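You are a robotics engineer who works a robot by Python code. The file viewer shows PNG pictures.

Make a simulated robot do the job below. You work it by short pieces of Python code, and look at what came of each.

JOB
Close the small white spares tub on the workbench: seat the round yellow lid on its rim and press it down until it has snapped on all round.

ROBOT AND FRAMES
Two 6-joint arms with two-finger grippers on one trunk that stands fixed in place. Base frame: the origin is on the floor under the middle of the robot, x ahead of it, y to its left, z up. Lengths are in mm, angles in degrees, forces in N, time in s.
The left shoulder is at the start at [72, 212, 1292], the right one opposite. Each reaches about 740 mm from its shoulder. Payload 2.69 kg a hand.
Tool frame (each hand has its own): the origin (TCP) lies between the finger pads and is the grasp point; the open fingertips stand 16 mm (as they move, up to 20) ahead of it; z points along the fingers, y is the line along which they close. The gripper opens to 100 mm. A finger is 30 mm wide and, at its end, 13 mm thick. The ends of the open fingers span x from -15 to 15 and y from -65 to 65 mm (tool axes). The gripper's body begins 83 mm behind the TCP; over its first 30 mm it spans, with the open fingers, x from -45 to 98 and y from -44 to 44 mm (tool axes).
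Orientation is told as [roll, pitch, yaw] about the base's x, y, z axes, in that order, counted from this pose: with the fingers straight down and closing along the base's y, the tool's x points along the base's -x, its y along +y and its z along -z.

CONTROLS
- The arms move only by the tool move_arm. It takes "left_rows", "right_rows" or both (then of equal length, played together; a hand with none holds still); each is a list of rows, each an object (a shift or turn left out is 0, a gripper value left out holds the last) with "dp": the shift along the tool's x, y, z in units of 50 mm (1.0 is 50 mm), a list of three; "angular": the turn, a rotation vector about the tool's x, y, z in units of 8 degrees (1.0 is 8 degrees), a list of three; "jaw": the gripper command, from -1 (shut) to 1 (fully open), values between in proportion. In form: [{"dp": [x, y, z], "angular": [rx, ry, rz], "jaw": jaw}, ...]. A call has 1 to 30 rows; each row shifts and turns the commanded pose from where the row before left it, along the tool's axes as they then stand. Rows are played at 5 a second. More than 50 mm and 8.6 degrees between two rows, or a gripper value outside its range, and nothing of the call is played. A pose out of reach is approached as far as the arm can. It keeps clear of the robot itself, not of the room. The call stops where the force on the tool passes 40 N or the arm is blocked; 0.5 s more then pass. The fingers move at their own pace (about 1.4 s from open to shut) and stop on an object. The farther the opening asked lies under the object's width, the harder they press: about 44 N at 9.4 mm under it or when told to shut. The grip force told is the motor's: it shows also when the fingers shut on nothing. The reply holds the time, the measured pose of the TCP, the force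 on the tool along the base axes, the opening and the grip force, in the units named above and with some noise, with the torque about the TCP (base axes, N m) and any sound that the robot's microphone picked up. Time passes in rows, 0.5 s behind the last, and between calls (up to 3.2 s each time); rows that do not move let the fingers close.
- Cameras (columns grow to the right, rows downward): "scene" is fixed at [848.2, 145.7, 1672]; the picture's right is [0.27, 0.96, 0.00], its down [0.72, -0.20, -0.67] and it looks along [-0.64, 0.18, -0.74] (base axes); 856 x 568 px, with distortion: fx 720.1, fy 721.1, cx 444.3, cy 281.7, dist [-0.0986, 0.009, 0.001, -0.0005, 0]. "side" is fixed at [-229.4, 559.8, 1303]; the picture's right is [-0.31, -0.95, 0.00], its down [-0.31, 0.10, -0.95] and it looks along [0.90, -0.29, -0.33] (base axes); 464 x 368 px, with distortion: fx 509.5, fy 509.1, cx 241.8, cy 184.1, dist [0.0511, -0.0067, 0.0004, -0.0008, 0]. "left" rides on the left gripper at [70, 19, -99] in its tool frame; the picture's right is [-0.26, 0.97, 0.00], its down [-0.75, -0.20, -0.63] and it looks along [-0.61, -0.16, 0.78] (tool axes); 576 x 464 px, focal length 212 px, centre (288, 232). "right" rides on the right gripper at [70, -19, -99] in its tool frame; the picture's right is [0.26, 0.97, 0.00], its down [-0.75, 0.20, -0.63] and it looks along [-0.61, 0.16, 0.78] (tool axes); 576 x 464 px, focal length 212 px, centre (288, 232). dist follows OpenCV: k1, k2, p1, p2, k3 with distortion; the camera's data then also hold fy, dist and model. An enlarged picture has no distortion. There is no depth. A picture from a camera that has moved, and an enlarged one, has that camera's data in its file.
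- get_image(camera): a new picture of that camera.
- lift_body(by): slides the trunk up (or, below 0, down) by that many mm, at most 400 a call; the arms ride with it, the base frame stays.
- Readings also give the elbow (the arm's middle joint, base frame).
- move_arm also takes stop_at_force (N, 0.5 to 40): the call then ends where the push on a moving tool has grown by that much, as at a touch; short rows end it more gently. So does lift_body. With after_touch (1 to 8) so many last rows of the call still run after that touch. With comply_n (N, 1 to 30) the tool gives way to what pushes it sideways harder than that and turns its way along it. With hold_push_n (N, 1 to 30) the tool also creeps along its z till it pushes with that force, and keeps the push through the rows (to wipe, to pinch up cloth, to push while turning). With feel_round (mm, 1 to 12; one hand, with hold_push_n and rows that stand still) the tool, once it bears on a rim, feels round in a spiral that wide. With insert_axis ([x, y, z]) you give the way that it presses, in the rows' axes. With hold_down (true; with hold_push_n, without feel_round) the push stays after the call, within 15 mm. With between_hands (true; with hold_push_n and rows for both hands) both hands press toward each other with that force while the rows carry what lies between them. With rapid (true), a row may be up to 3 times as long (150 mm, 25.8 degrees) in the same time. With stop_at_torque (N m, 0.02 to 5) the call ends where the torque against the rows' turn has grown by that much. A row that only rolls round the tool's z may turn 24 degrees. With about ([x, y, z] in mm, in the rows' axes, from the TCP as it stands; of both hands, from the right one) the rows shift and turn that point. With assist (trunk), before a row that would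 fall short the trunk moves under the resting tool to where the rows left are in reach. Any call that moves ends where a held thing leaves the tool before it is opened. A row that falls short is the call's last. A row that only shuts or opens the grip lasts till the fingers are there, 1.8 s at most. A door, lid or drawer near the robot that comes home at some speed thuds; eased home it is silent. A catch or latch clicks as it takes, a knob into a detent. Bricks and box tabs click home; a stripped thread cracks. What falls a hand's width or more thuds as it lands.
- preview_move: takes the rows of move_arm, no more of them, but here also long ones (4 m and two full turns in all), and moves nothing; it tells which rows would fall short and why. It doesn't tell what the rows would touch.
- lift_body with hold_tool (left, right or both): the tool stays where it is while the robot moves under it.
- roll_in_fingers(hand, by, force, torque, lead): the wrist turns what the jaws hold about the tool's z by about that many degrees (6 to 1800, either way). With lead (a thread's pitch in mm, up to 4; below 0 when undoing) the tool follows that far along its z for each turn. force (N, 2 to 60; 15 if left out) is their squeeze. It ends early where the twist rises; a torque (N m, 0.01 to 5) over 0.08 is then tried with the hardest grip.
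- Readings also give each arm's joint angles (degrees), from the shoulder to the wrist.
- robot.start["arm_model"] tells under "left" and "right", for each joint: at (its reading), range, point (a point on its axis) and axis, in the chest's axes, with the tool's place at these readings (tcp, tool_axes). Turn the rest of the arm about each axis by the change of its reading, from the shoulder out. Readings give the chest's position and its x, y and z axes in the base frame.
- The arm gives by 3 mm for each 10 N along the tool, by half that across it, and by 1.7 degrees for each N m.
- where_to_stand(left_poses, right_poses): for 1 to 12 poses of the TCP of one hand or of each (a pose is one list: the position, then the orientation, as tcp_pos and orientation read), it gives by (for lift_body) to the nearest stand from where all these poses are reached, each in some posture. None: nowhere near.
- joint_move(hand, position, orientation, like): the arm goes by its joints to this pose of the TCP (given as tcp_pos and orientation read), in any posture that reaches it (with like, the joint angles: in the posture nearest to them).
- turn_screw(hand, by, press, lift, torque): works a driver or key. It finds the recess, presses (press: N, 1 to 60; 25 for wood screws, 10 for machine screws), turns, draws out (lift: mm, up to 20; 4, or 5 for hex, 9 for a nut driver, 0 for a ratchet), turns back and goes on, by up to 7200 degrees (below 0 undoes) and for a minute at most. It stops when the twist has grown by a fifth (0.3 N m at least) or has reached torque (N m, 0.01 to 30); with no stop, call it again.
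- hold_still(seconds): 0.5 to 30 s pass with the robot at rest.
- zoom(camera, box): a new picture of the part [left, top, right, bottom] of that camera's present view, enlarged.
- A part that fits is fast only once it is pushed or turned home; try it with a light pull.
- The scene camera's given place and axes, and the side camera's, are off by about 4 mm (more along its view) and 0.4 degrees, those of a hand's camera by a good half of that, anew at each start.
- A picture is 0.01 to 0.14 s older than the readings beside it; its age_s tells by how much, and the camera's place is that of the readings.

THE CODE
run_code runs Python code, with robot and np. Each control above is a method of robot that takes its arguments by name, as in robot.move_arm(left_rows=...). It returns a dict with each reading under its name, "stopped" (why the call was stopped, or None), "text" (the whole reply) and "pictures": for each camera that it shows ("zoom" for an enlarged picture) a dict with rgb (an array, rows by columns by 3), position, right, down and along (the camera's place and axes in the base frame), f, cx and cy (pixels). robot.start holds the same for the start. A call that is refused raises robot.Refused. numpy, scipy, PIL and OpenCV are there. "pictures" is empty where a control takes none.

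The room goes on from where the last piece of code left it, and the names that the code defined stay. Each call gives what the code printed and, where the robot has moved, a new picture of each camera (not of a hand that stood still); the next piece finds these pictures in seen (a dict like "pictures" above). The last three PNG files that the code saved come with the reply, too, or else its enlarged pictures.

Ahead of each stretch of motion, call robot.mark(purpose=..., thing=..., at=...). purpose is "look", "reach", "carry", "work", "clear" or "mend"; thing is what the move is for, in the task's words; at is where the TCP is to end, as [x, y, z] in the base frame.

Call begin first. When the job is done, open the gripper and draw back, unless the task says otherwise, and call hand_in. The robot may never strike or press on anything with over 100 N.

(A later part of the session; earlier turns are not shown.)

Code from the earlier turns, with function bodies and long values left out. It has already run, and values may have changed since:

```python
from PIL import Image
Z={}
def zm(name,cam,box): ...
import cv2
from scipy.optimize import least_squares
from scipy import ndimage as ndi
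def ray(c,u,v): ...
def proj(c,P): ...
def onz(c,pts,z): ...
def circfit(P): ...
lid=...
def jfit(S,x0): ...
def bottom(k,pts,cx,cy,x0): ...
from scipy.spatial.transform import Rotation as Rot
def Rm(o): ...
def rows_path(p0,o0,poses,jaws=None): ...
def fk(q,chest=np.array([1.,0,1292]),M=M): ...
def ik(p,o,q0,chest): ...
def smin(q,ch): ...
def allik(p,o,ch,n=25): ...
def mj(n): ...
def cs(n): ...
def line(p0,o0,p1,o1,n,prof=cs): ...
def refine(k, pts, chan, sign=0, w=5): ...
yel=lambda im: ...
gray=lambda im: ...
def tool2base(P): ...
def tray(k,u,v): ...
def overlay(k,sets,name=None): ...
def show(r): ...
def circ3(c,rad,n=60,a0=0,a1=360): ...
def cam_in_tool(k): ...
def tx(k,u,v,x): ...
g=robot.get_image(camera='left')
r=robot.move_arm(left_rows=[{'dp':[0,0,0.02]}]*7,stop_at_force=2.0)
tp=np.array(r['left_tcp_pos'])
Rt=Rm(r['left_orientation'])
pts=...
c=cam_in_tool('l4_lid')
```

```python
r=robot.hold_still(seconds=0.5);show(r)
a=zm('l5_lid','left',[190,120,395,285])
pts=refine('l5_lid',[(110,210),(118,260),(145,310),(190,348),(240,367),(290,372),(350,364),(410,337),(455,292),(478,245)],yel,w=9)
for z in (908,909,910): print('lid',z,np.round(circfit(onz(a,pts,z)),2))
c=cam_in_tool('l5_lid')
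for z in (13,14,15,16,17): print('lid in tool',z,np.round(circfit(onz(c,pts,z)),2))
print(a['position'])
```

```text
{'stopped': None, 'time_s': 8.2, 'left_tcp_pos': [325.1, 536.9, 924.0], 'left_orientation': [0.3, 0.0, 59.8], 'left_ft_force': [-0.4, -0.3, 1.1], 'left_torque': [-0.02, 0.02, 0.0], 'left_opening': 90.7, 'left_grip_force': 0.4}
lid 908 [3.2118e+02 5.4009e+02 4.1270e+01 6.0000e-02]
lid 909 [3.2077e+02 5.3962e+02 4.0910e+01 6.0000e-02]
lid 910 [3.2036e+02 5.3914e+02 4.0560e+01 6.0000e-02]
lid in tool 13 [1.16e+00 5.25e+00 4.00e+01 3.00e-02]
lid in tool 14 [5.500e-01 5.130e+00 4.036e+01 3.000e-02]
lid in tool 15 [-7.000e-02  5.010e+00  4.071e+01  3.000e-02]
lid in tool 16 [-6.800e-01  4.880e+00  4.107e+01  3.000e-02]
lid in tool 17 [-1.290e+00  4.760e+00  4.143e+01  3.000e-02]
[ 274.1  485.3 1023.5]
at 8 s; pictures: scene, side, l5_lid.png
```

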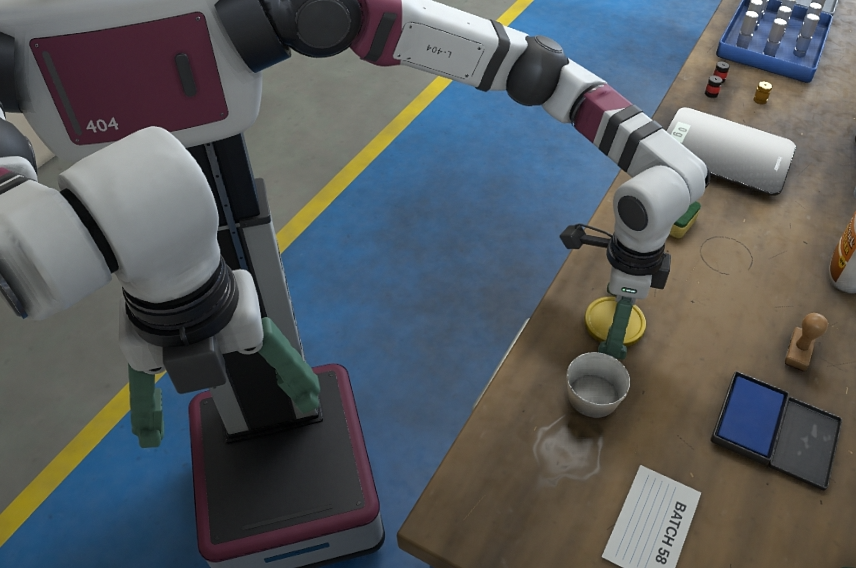

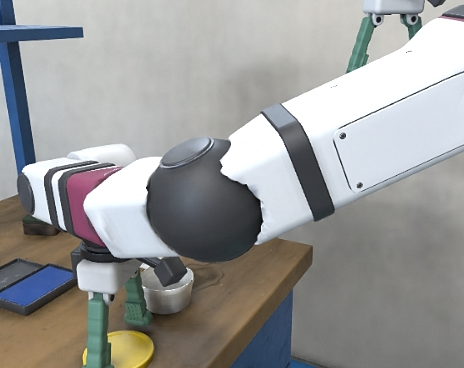

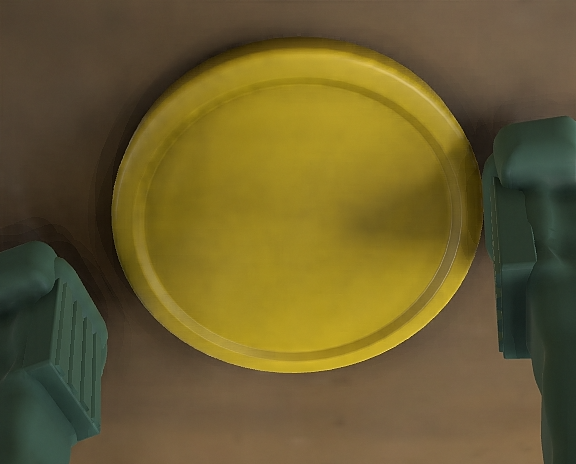

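```python
robot.mark(purpose='mend',thing='round yellow lid',at=[321.3,540,917.5])
rows=[{'dp':[-0.8/50,4.8/50,0]}]+[{'dp':[0,0,1.25/50]}]*9
r=robot.move_arm(left_rows=rows,stop_at_force=3.5);show(r)
def lid_in_tool(name,guess=(0,0,10)):
    a=zm(name,'left',[190,120,395,285]);c=cam_in_tool(name)
    t=np.radians(np.linspace(115,245,21))
    P=np.c_[guess[0]+41.25*np.cos(t),guess[1]+41.25*np.sin(t),np.full(len(t),guess[2])]
    pts=refine(name,proj(c,P),yel,w=14)
    f1=circfit(onz(c,pts,guess[2]));z=-99+(guess[2]+99)*41.25/f1[2]
    f=circfit(onz(c,pts,z));print(name,'lid top in tool: x %.1f y %.1f z %.1f (rms %.2f)'%(f[0],f[1],z,f[3]));return pts
pts=lid_in_tool('l6_lid',(0,0,r['left_tcp_pos'][2]-908))
zm('d6','side',[70,290,170,368])
```

```text
{'stopped': "stopped in row 10 (left hand): the force on the tool changed by as much as was asked; the commanded pose now lies on the row's line, as far along as the tool got", 'time_s': 10.7, 'left_tcp_pos': [321.5, 541.6, 917.7], 'left_orientation': [0.0, -0.1, 59.8], 'left_ft_force': [-0.3, -0.1, 0.8], 'left_torque': [-0.01, 0.02, -0.01], 'left_opening': 90.7, 'left_grip_force': 0.1}
  > left joints allow a turn about the tool's z of: [20.0, -310.0]
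  > stopped in row 10 (left hand): the force on the tool changed by as much as was asked; the commanded pose now lies on the row's line, as far along as the tool got
l6_lid lid top in tool: x -0.6 y 0.6 z 9.4 (rms 0.05)
at 11 s; pictures: scene, left, side, l6_lid.png, d6.png
```

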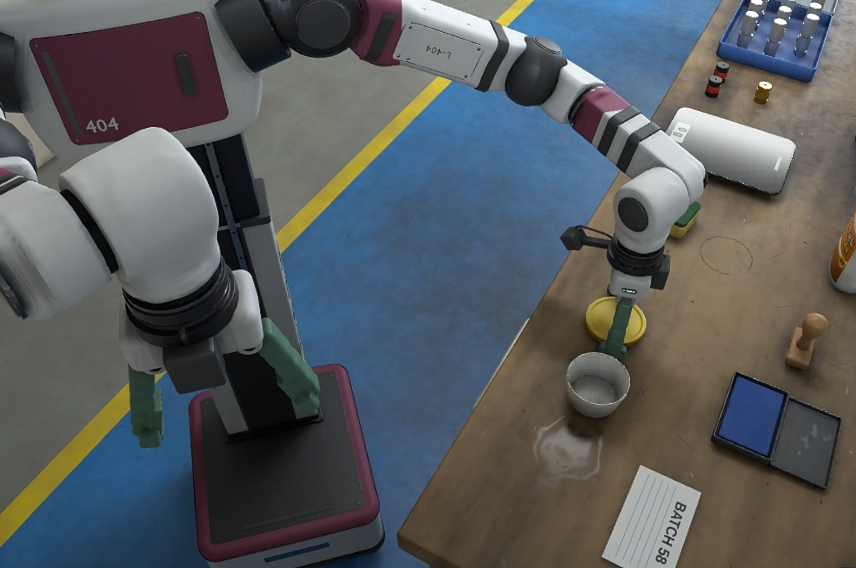

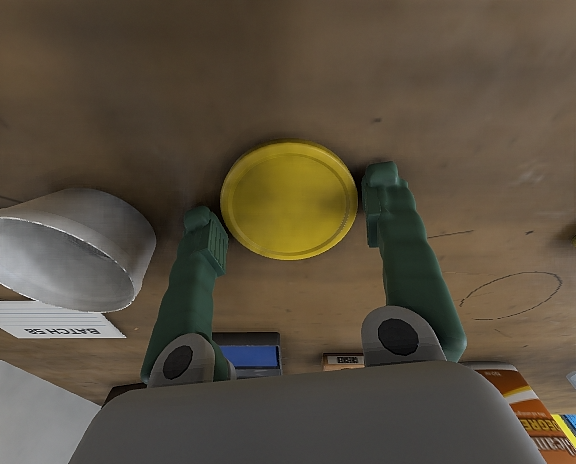

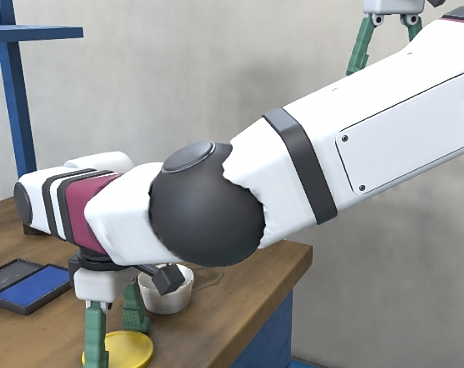

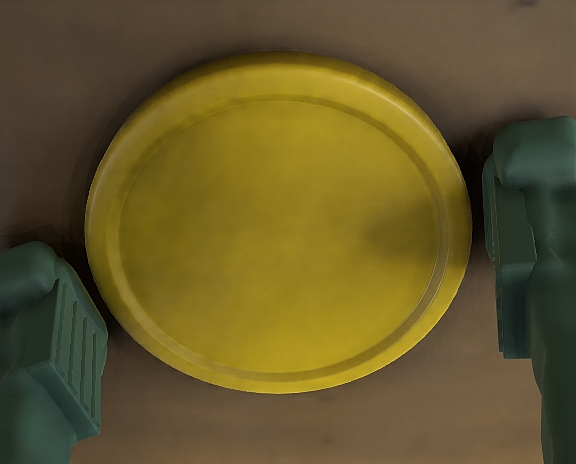

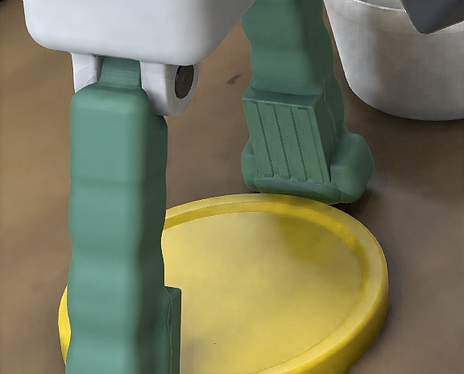

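```python
robot.mark(purpose='reach',thing='round yellow lid',at=[321.5,541.3,917.7])
r=robot.move_arm(left_rows=[{'jaw':0.56},{'jaw':0.56},{'jaw':0.56}]);show(r);print(r.get('left_mean force'))
pts=lid_in_tool('l7_lid',(0,0,10))
zm('d7','side',[70,290,170,368])
```

```text
{'stopped': None, 'time_s': 12.1, 'left_tcp_pos': [320.8, 540.9, 918.3], 'left_orientation': [0.0, -0.1, 59.8], 'left_ft_force': [0.1, 0.7, 2.2], 'left_torque': [0.02, -0.03, 0.0], 'left_opening': 85.7, 'left_grip_force': 27.0}
  > left joints allow a turn about the tool's z of: [20.0, -310.0]
[-0.33, 0.31, 1.86]
l7_lid lid top in tool: x -0.1 y 0.0 z 9.9 (rms 0.07)
at 12 s; pictures: scene, left, side, l7_lid.png, d7.png
```

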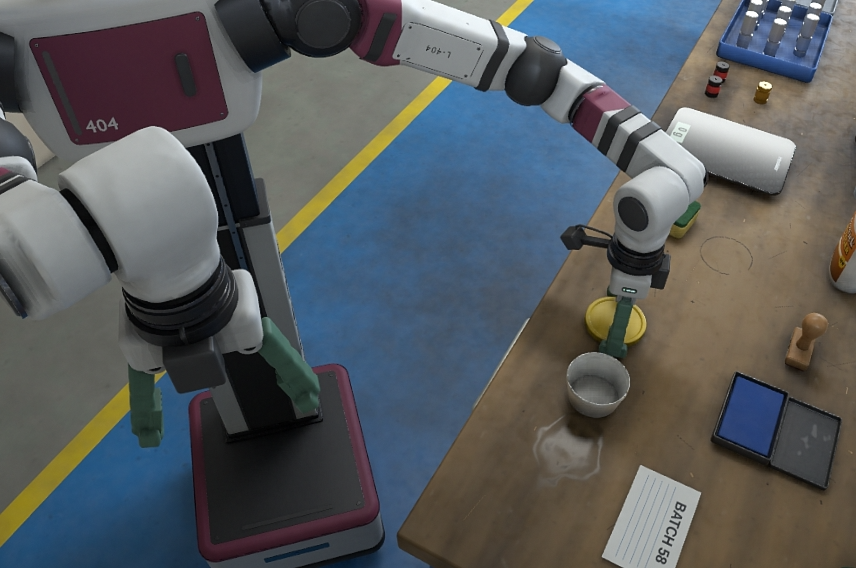

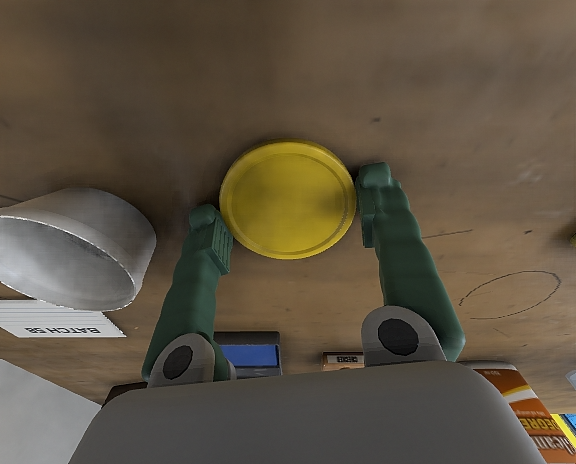

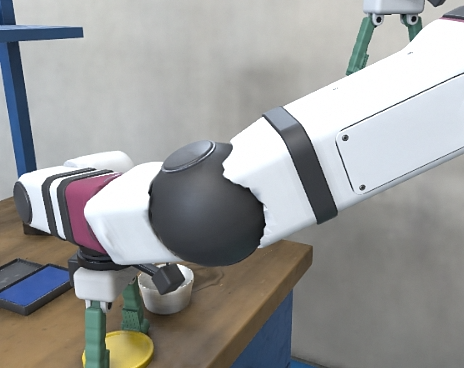

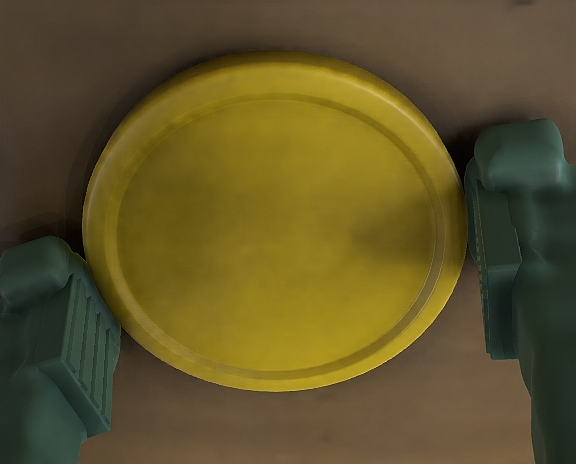

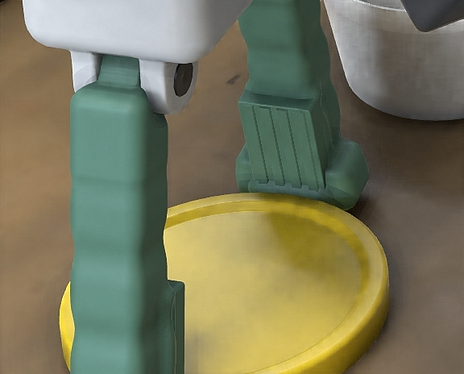

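```python
def bez(Ps,s):
    Ps=[np.array(p,float) for p in Ps]
    while len(Ps)>1: Ps=[a+(b-a)*s for a,b in zip(Ps[:-1],Ps[1:])]
    return Ps[0]
P0=[321.2,541.2,917.7];O=[0,0,60]
H=[422.2,464.2,978.]
poses=[(bez([P0,[321.2,541.2,990],[335,531,1005],[422.2,464.2,1000],H],s),O) for s in cs(14)]
for p,o in poses: print(p.round(0),round(np.hypot(*(p[:2]-H[:2]))-58-38.5),round(p[2]-18-941))
robot.mark(purpose='carry',thing='round yellow lid',at=H)
r=robot.move_arm(left_rows=rows_path(P0,[0,-0.05,59.85],poses));show(r)
pts=lid_in_tool('l8_lid',(0,0,10))
zm('s8','scene',[545,320,665,425])
zm('d8','side',[115,235,215,325])
```

```text
[321. 541. 921.] 30 -38
[321. 541. 931.] 30 -28
[322. 540. 945.] 29 -14
[325. 538. 961.] 25 2
[332. 533. 975.] 17 16
[343. 525. 986.] 4 27
[358. 513. 993.] -16 34
[376. 500. 995.] -38 36
[393. 486. 994.] -60 35
[408. 475. 991.] -78 32
[417. 468. 986.] -90 27
[421. 465. 982.] -95 23
[422. 464. 979.] -96 20
[422. 464. 978.] -96 19
{'stopped': 'stopped in row 12 (left hand): the held thing left the tool; the commanded pose is now the measured one', 'time_s': 14.8, 'left_tcp_pos': [403.8, 478.8, 991.9], 'left_orientation': [-0.1, -0.1, 60.3], 'left_ft_force': [0.2, 0.2, -0.9], 'left_torque': [0.01, -0.02, -0.01], 'left_opening': 78.3, 'left_grip_force': 0.0}
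  > left joints allow a turn about the tool's z of: [40.0, -300.0]
  > stopped in row 12 (left hand): the held thing left the tool; the commanded pose is now the measured one
l8_lid lid top in tool: x -12.5 y -2.1 z 20.1 (rms 3.38)
at 15 s; pictures: scene, left, side, l8_lid.png, s8.png, d8.png
```

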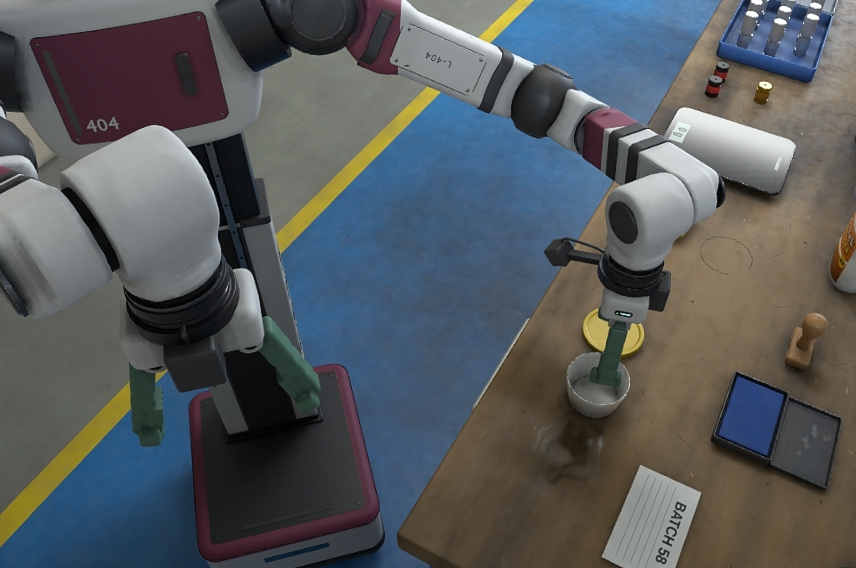

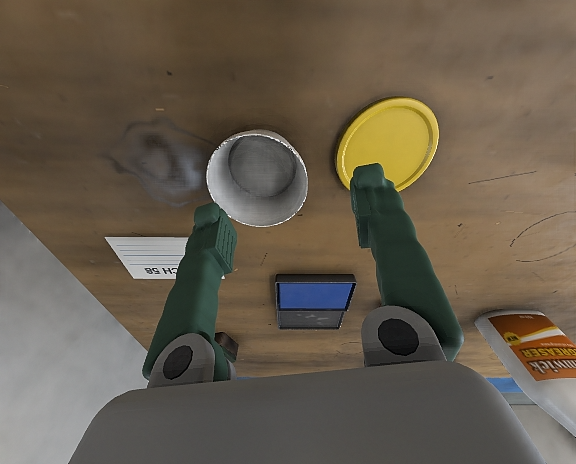

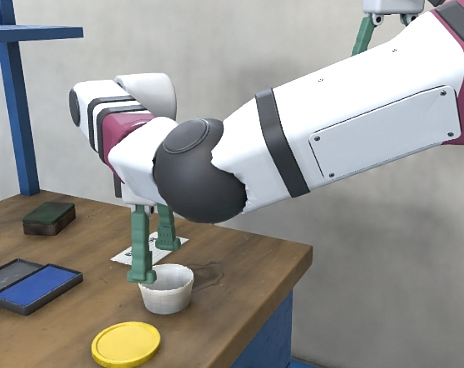

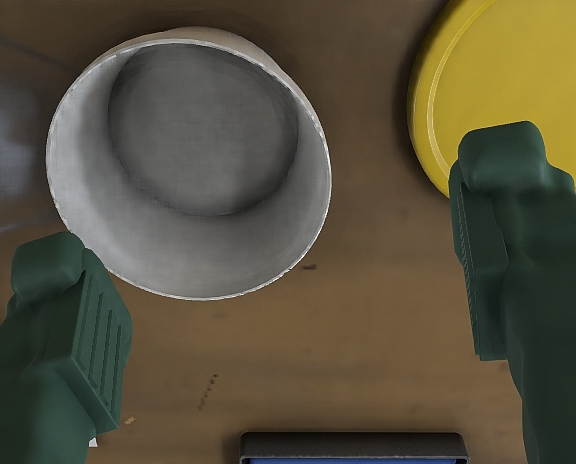

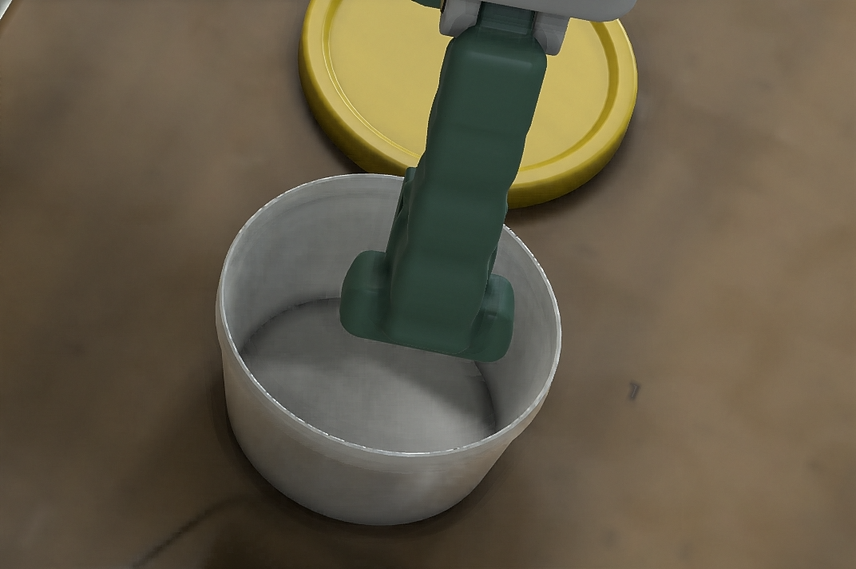

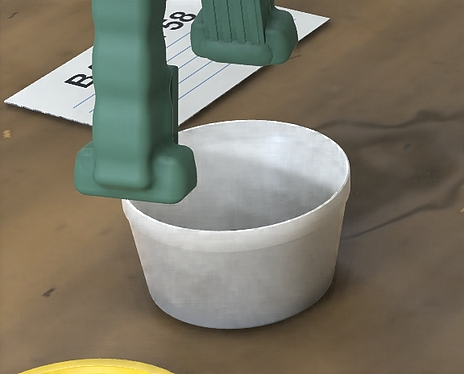

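```python
print(r['text'])
tp=np.array(r['left_tcp_pos']);Rt=Rm(r['left_orientation'])
a=zm('l9_lid','left',[325,88,455,203])
b=zm('l9_tub','left',[193,120,323,235])
c=zm('s9','scene',[555,295,665,425])
for z in (a,b): print(z['position'],z['along'],z['right'])
```

```text
time_s: 14.8
left_tcp_pos: [403.8, 478.8, 991.9]
left_orientation: [-0.1, -0.1, 60.3]
left_ft_force: [0.2, 0.2, -0.9]
left_torque: [0.01, -0.02, -0.01]
left_opening: 78.3
left_grip_force: 0.0
left_joint angles: [18.9, 62.3, 0.0, 70.1, -121.0, 98.3, -131.8]
left_elbow: [168.1, 462.0, 1175.7]
right_tcp_pos: [522.7, 61.9, 1212.1]
right_orientation: [0.0, 0.1, 0.1]
right_ft_force: [0.2, 0.5, -0.1]
right_torque: [0.01, 0.02, -0.01]
right_opening: 100.0
right_grip_force: 0.1
right_joint angles: [98.0, -3.0, 0.0, 24.3, -159.2, 114.3, -150.1]
right_elbow: [349.0, -95.2, 1345.0]
left joints allow a turn about the tool's z of: [40.0, -300.0]
trunk travel left (down, up): [-848.0, 92.0]
chest position: [-1.0, 1.0, 1290.5]
chest axes: [[1.0, 0.0, 0.0008], [0.0, 1.0, -0.0007], [-0.0008, 0.0007, 1.0]]
stopped in row 12 (left hand): the held thing left the tool; the commanded pose is now the measured one
[ 352.6  425.7 1089.9] [ 0.4443  0.4496 -0.7749] [-0.7128  0.7014 -0.0017]
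[ 352.6  425.7 1089.9] [ 0.4443  0.4496 -0.7749] [-0.7128  0.7014 -0.0017]
at 15 s; pictures: l9_lid.png, l9_tub.png, s9.png
```

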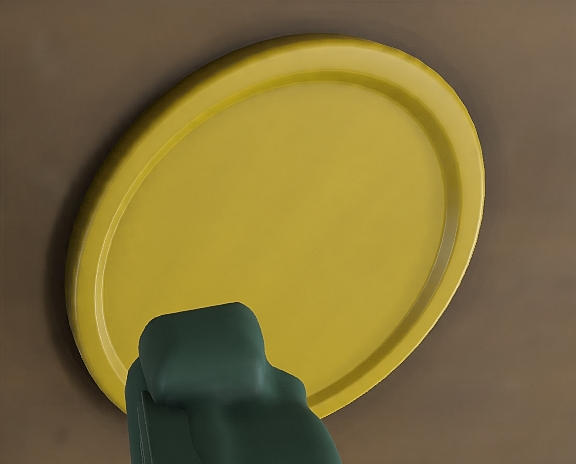

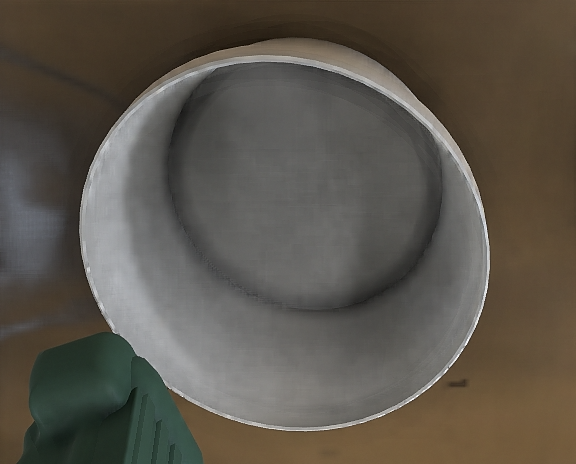

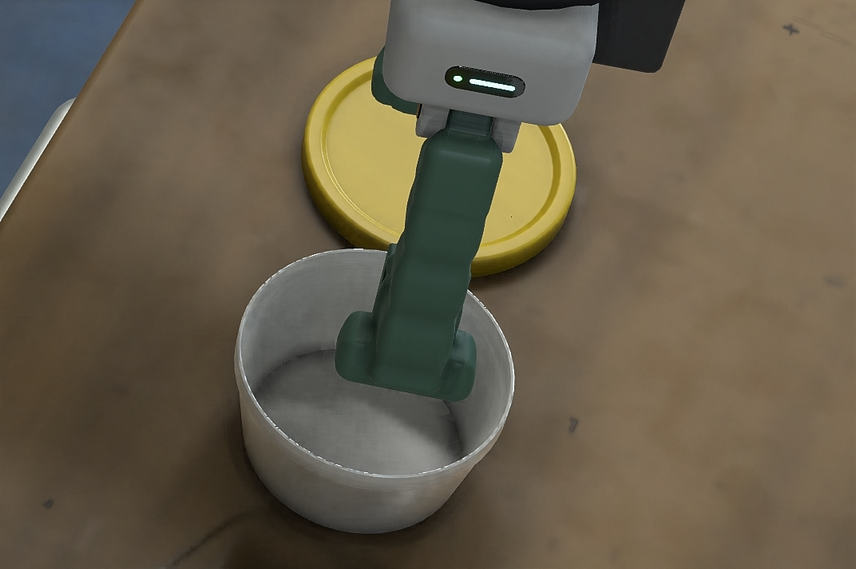

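```python
np.set_printoptions(suppress=True)
lp=refine('l9_lid',[(410,58),(450,88),(475,130),(485,185),(476,245),(450,300),(410,352),(365,392),(325,416)],yel)
tbp=refine('l9_tub',[(80,225),(87,175),(110,130),(87,280),(105,322),(180,397),(230,420),(300,431),(360,424),(420,396),(465,345),(487,290),(489,245),(480,195),(455,150),(400,98),(340,67),(270,55),(210,62),(160,85)],lambda im:im[...,2],w=3)
def cam_from_tcp(k,tp,Rt):
    c=cam_in_tool(k)
    c.update(position=tp+Rt@c['position'],right=Rt@c['right'],down=Rt@c['down'],along=Rt@c['along']);return c
for c in (Z['l9_lid'],cam_from_tcp('l9_lid',tp,Rt)):
    for z in (907,908.3,909.5): print('lid',z,np.round(circfit(onz(c,lp,z)),2))
for c in (Z['l9_tub'],cam_from_tcp('l9_tub',tp,Rt)):
    for z in (939,940,941,942): print('tub',z,np.round(circfit(onz(c,tbp,z)),2))
# scene camera: lid relative to its first place and to the tub
sp=refine('s9',[(305,150),(312,105),(335,77),(365,60),(566,135),(576,175)],yel)
overlay('s9',[(circ3([334,526.5,908.3],41.2),(255,0,0)),(circ3([418.1,461.8,941],38.5),(0,0,255))])
print('first lid (scene)',circfit(onz(Z['s_lid'],lid['s_lid'],908.3)))
```

```text
lid 907 [338.22 529.39  41.82   0.06]
lid 908.3 [338.32 528.65  41.52   0.06]
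lid 909.5 [338.41 527.97  41.25   0.06]
lid 907 [337.97 531.44  41.97   0.06]
lid 908.3 [338.07 530.7   41.67   0.06]
lid 909.5 [338.17 530.02  41.4    0.06]
tub 939 [424.2  464.4   39.2    0.16]
tub 940 [423.73 464.14  38.94   0.16]
tub 941 [423.25 463.88  38.68   0.16]
tub 942 [422.78 463.63  38.42   0.16]
tub 939 [424.26 465.94  39.38   0.16]
tub 940 [423.78 465.68  39.12   0.16]
tub 941 [423.31 465.43  38.86   0.16]
tub 942 [422.83 465.17  38.6    0.16]
first lid (scene) (np.float64(320.60375298233674), np.float64(535.5527993459502), np.float64(41.17208841115459), np.float64(0.2638250121472721))
at 15 s; pictures: s9_ov.png
```

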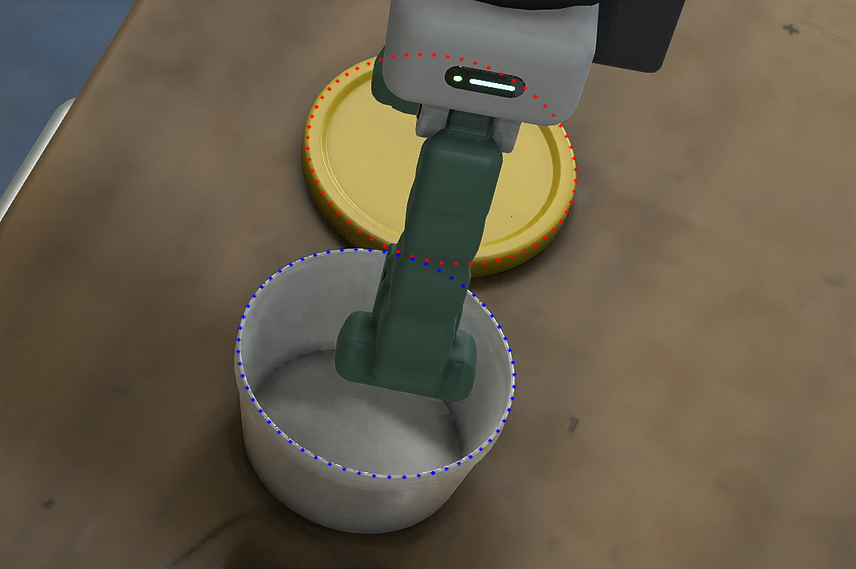

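```python
P0=r['left_tcp_pos'];O0=r['left_orientation']
L=[338.3,529.3,930.];O=[0,0,90]
ss=cs(10)
poses=[(bez([P0,[355,516,995],[338.3,529.3,990],L],s),np.array(O0)+(np.array(O)-O0)*min(1,s/0.75)) for s in ss]
jaws=[0.88]*10
def clear(p,yaw):
    R=Rm([0,0,yaw]);F=p+np.array([[x,-y,z] for x,y,z in [(15,63,16),(-15,63,16),(10,66,5),(-10,66,5),(15,48,17),(-15,48,17),(0,66,5)]])@R.T
    d=np.hypot(F[:,0]-422.9,F[:,1]-464.4)-39.5
    return np.min(np.hypot(np.maximum(d,0),np.maximum(F[:,2]-942,0)))
print([round(clear(p,o[2])) for p,o in poses])
rows=rows_path(P0,O0,poses,jaws)
print(robot.preview_move(left_rows=rows)['text'])
robot.mark(purpose='mend',thing='round yellow lid',at=L)
r=robot.move_arm(left_rows=rows);show(r)
pts=lid_in_tool('l10_lid',(0,0,21.5))
```

```text
[33, 34, 33, 31, 26, 17, 13, 14, 15, 15]
every row is in reach
{'stopped': None, 'time_s': 17.0, 'left_tcp_pos': [339.4, 528.9, 930.5], 'left_orientation': [-0.1, 0.0, 90.0], 'left_ft_force': [0.0, -0.1, -0.6], 'left_torque': [0.0, -0.01, 0.01], 'left_opening': 93.8, 'left_grip_force': 0.0}
  > left joints allow a turn about the tool's z of: [60.0, -280.0]
l10_lid lid top in tool: x -2.4 y 2.6 z 23.1 (rms 0.14)
at 17 s; pictures: scene, left, side, l10_lid.png
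```

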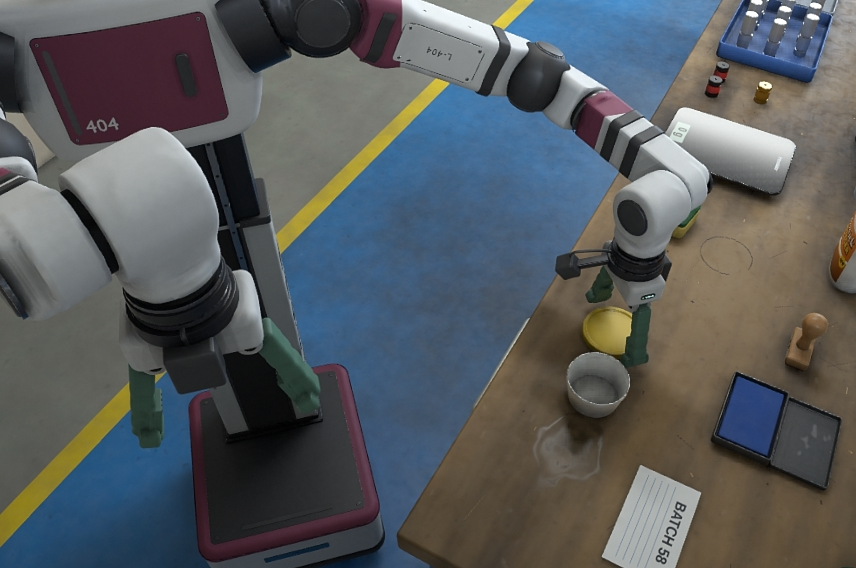

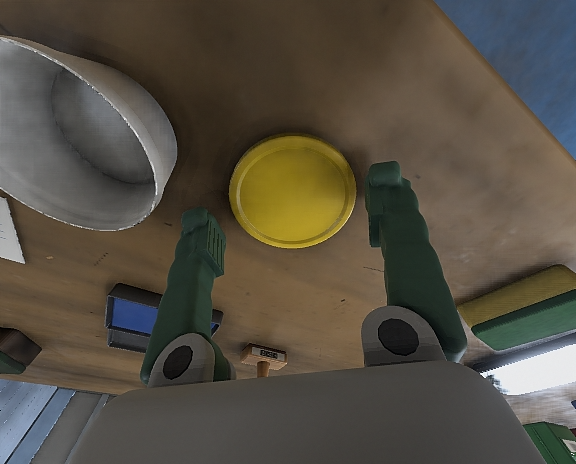

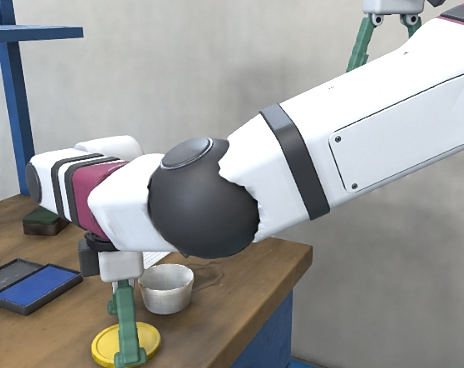

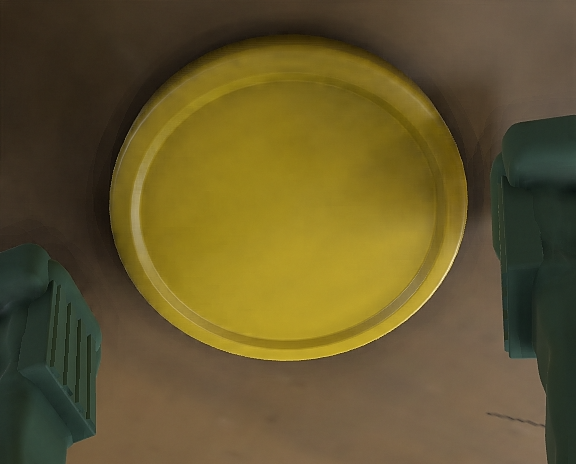

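```python
robot.mark(purpose='reach',thing='round yellow lid',at=[336.8,531,917.5])
rows=[{'dp':[-1.2/50,1.3/50,3/50]},{'dp':[-1.0/50,1.1/50,4/50]},{'dp':[0,0,3/50]}]+[{'dp':[0,0,1.5/50]}]*5
r=robot.move_arm(left_rows=rows,stop_at_force=3.5);show(r)
pts=lid_in_tool('l11_lid',(0,0,9.5))
if r['left_tcp_pos'][2]<919.2:
    r=robot.move_arm(left_rows=[{'jaw':0.70},{'jaw':0.70}]);show(r);print(r.get('left_mean force'))
    pts=lid_in_tool('l12_lid',(0,0,9.5))
    zm('d12','side',[80,300,175,368])
```

```text
{'stopped': "stopped in row 7 (left hand): the force on the tool changed by as much as was asked; the commanded pose now lies on the row's line, as far along as the tool got", 'time_s': 19.0, 'left_tcp_pos': [336.8, 530.5, 917.3], 'left_orientation': [0.0, -0.1, 89.9], 'left_ft_force': [0.3, -0.5, 0.7], 'left_torque': [-0.02, 0.03, 0.02], 'left_opening': 93.8, 'left_grip_force': 0.1}
  > left joints allow a turn about the tool's z of: [60.0, -280.0]
  > stopped in row 7 (left hand): the force on the tool changed by as much as was asked; the commanded pose now lies on the row's line, as far along as the tool got
l11_lid lid top in tool: x -1.3 y -0.5 z 10.6 (rms 0.10)
{'stopped': None, 'time_s': 19.9, 'left_tcp_pos': [336.8, 531.0, 918.6], 'left_orientation': [0.0, -0.1, 89.9], 'left_ft_force': [-0.7, 1.1, 2.9], 'left_torque': [-0.01, 0.03, -0.02], 'left_opening': 86.4, 'left_grip_force': 3.3}
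  > left joints allow a turn about the tool's z of: [60.0, -280.0]
[-0.39, -0.2, 1.84]
l12_lid lid top in tool: x 0.5 y -0.1 z 9.8 (rms 0.09)
at 20 s; pictures: scene, left, side, l11_lid.png, l12_lid.png, d12.png
```

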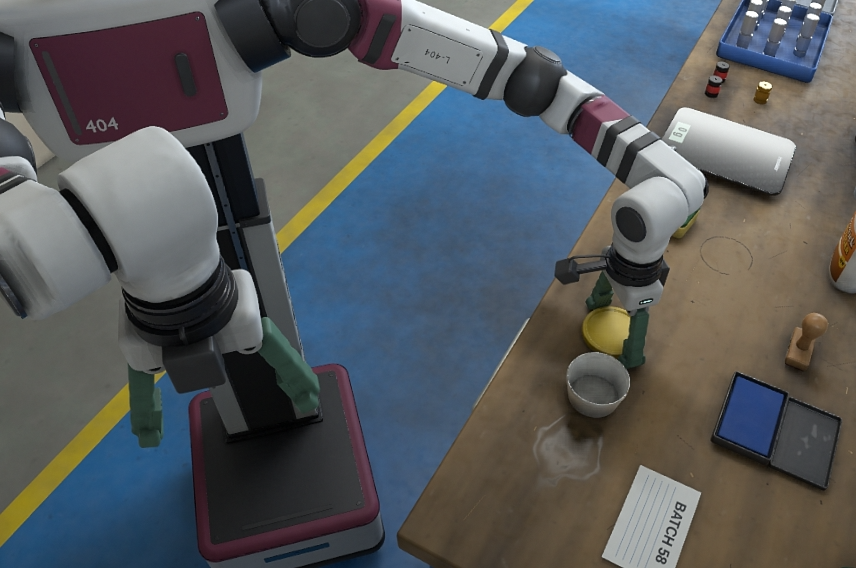

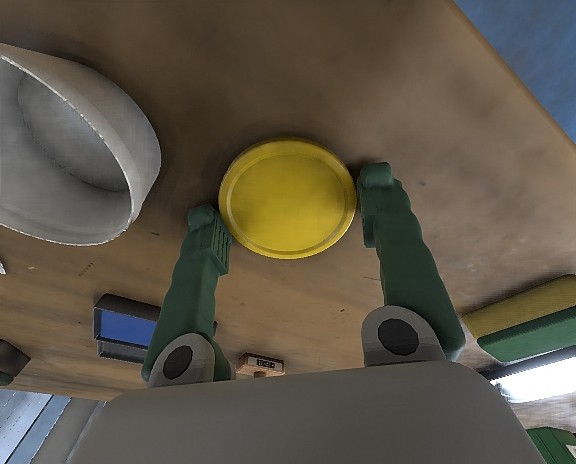

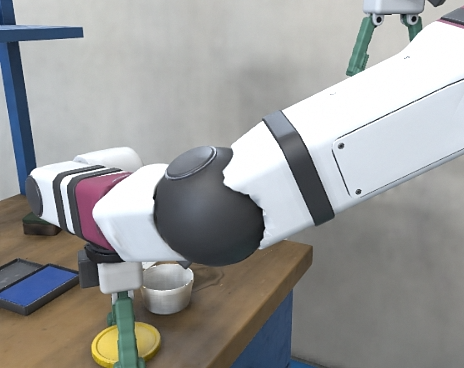

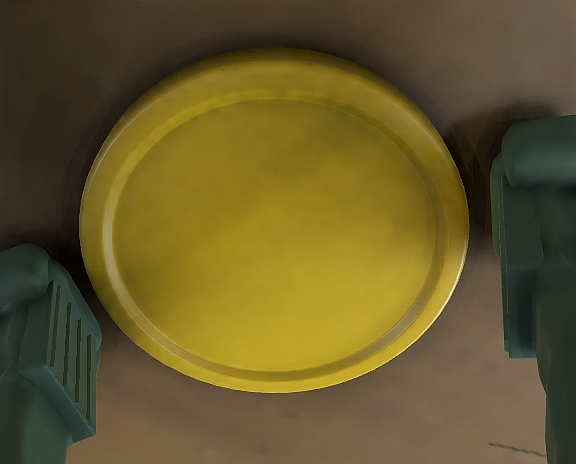

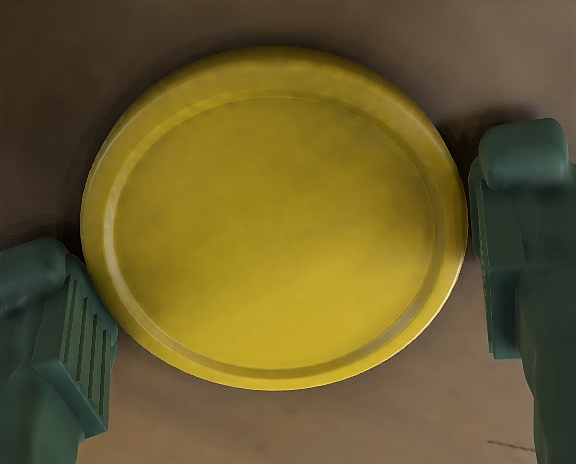

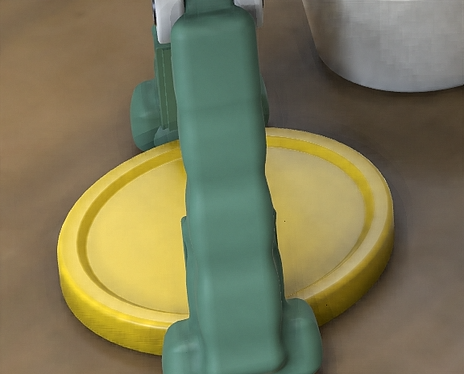

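```python
def lidfit(name,guess=(0,0,10),fitpitch=False,newpic=True,verbose=True):
    if newpic: zm(name,'left',[190,120,395,285])
    c=cam_in_tool(name);im=Z[name]['rgb'].astype(float)
    g=ndi.gaussian_filter(((im[...,0]+im[...,1])/2-im[...,2])/(im.mean(2)+15),1.0)
    def sil(x,ang):
        t=np.radians(np.arange(0,360,2.));Rp=Rot.from_euler('y',x[3] if len(x)>3 else 0,degrees=True).as_matrix()
        P=np.vstack([np.c_[rr*np.cos(t),rr*np.sin(t),np.full(len(t),zz)] for rr,zz in ((41.25,0),(41.3,7.0))])@Rp.T+x[:3]
        U=proj(c,P);n=np.c_[np.cos(ang),np.sin(ang)];S=U@n.T;i=S.argmax(0);return U[i],S.max(0),n
    ang=np.radians(np.r_[np.arange(25,125,3.),np.arange(178,335,3.)])
    x=np.array(list(guess)+([0.] if fitpitch else []),float)
    for w in (22,5):
        U,S,n=sil(x,ang);s=np.arange(-w,w+.01,.2);obs=[]
        for u,nn,ss in zip(U,n,S):
            v=ndi.map_coordinates(g,[u[1]+s*nn[1],u[0]+s*nn[0]],order=1);d=np.gradient(v);obs.append(ss+s[np.argmin(d)])
        obs=np.array(obs)
        f=least_squares(lambda x:sil(x,ang)[1]-obs,x,loss='soft_l1',f_scale=0.5,diff_step=None);x=f.x
    if verbose: print(name,np.round(x,2),'med res %.2f'%np.median(np.abs(f.fun)))
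    return x
for k,gz in (('l2_lid',12.5),('l6_lid',9.5),('l7_lid',10),('l10_lid',23),('l11_lid',10),('l12_lid',10)):
    lidfit(k,(0,0,gz),newpic=False);lidfit(k,(0,0,gz),fitpitch=True,newpic=False)
t=zm('l12_tub','left',[0,35,215,255])
c=cam_in_tool('l12_tub')
tp=np.array(r['left_tcp_pos']);Rt=Rm(r['left_orientation'])
ct=Rt.T@(np.array([422.3,465,941.5])-tp);print(ct)
im=t['rgb'].copy()
for u,v in proj(c,circ3(ct,38.6)): cv2.circle(im,(int(u*8),int(v*8)),10,(255,0,0),-1,cv2.LINE_AA,3)
Image.fromarray(im).save('ov.png')
```

```text
l2_lid [-0.45 -0.16 11.53] med res 0.42
l2_lid [-0.6  -0.21 12.24 -1.03] med res 0.27
l6_lid [0.1  0.95 8.39] med res 0.33
l6_lid [-0.07  0.92  9.05 -0.93] med res 0.32
l7_lid [0.2  0.34 9.18] med res 0.43
l7_lid [ 0.12  0.29  9.64 -0.73] med res 0.32
l10_lid [-0.85  2.8  21.33] med res 0.60
l10_lid [-1.22  2.71 22.99 -2.27] med res 0.65
l11_lid [1.   0.13 8.04] med res 0.59
l11_lid [ 0.77 -0.01  9.23 -1.62] med res 0.63
l12_lid [1.07 0.07 8.85] med res 0.52
l12_lid [ 0.9  -0.1   9.86 -1.39] med res 0.62
[ 65.81060559 -85.61506145 -23.01489617]
at 20 s; pictures: l12_tub.png, ov.png
```

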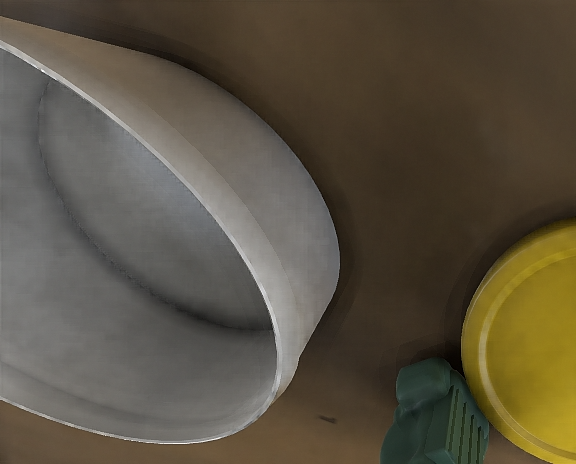

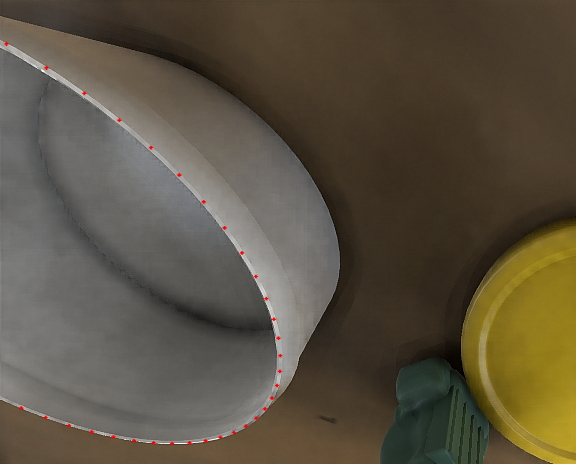

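```python
robot.mark(purpose='carry',thing='round yellow lid',at=[336.8,531,923.5])
r=robot.move_arm(left_rows=[{'dp':[0,0,-3/50]},{'dp':[0,0,-3.2/50]}]);show(r)
x1=lidfit('l13_lid',(1,0,9));lidfit('l13_lid',(1,0,9),True,False)
r=robot.hold_still(seconds=1.0);show(r)
x2=lidfit('l14_lid',(1,0,9));lidfit('l14_lid',(1,0,9),True,False)
zm('d14','side',[80,300,175,368])
```

```text
{'stopped': None, 'time_s': 20.8, 'left_tcp_pos': [337.3, 531.1, 923.4], 'left_orientation': [0.0, -0.1, 89.9], 'left_ft_force': [0.7, -0.2, -0.6], 'left_torque': [-0.03, 0.02, 0.02], 'left_opening': 86.4, 'left_grip_force': 2.6}
  > left joints allow a turn about the tool's z of: [60.0, -280.0]
l13_lid [1.28 0.15 8.72] med res 0.68
l13_lid [ 0.96 -0.05 10.29 -2.13] med res 0.77
{'stopped': None, 'time_s': 21.8, 'left_tcp_pos': [337.5, 531.2, 923.1], 'left_orientation': [0.0, -0.1, 89.9], 'left_ft_force': [0.0, 0.3, 0.5], 'left_torque': [0.0, 0.01, 0.0], 'left_opening': 86.4, 'left_grip_force': 2.9}
l14_lid [1.2  0.12 8.9 ] med res 1.04
l14_lid [ 0.94 -0.09 10.3  -2.07] med res 0.80
at 22 s; pictures: scene, left, side, l13_lid.png, l14_lid.png, d14.png
```

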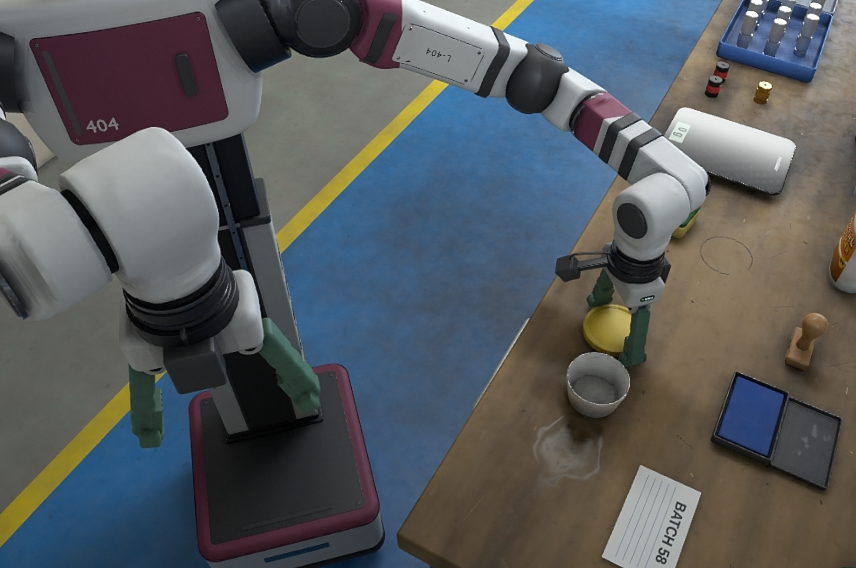

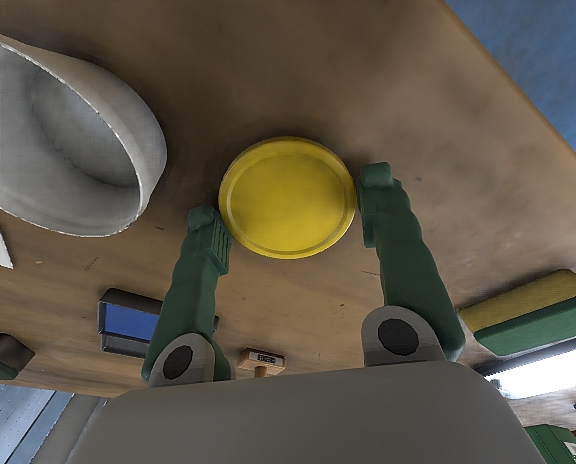

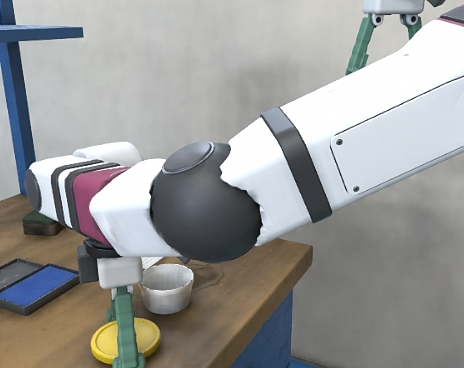

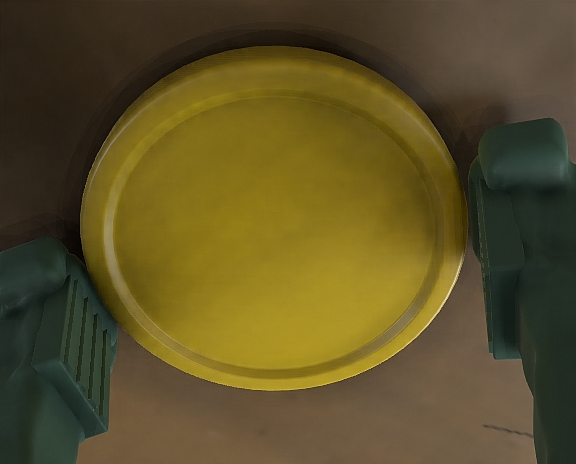

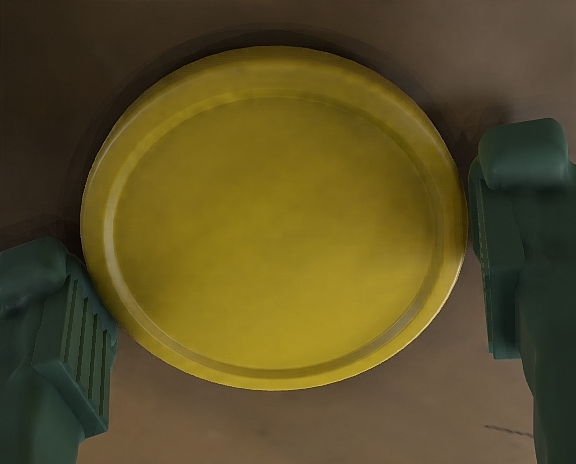

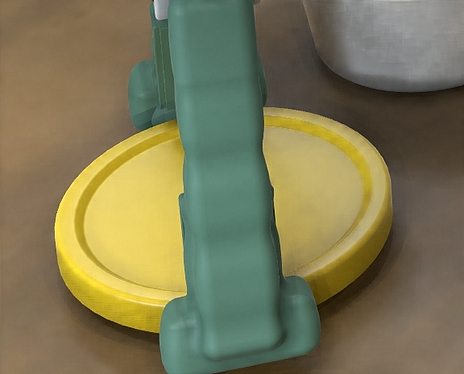

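```python
P0=np.array([337.2,531.0,923.3]);O=[0,0,89.9]
H=np.array([422.4,466.0,965.])
poses=[(bez([P0,[337.2,531,975],[345,525,985],[422.4,466,980],H],s),O) for s in cs(13)]
print([(round(np.hypot(p[0]-422.3,p[1]-465)-81),round(p[2]-17.5-941.5),round(clear(p,90))) for p,o in poses])
robot.mark(purpose='carry',thing='round yellow lid',at=H.tolist())
r=robot.move_arm(left_rows=rows_path(P0,O,poses));show(r)
x2=lidfit('l15_lid',(1,0,9));lidfit('l15_lid',(1,0,9),True,False)
zm('s15','scene',[550,325,650,425])
zm('d15','side',[120,240,215,322])
```

```text
[(27, -33, 17), (26, -25, 17), (25, -13, 16), (21, -2, 12), (13, 8, 11), (-1, 15, 15), (-21, 18, 18), (-42, 18, 18), (-60, 16, 16), (-73, 13, 13), (-79, 9, 12), (-80, 7, 12), (-80, 6, 12)]
{'stopped': None, 'time_s': 24.6, 'left_tcp_pos': [422.5, 464.3, 964.9], 'left_orientation': [0.0, -0.1, 89.9], 'left_ft_force': [-0.7, 0.0, 0.4], 'left_torque': [0.04, 0.01, 0.0], 'left_opening': 86.4, 'left_grip_force': 2.8}
  > left joints allow a turn about the tool's z of: [60.0, -270.0]
l15_lid [ 0.93 -0.04  9.75] med res 0.85
l15_lid [ 0.8  -0.21 10.75 -1.71] med res 0.82
at 25 s; pictures: scene, left, side, l15_lid.png, s15.png, d15.png
```

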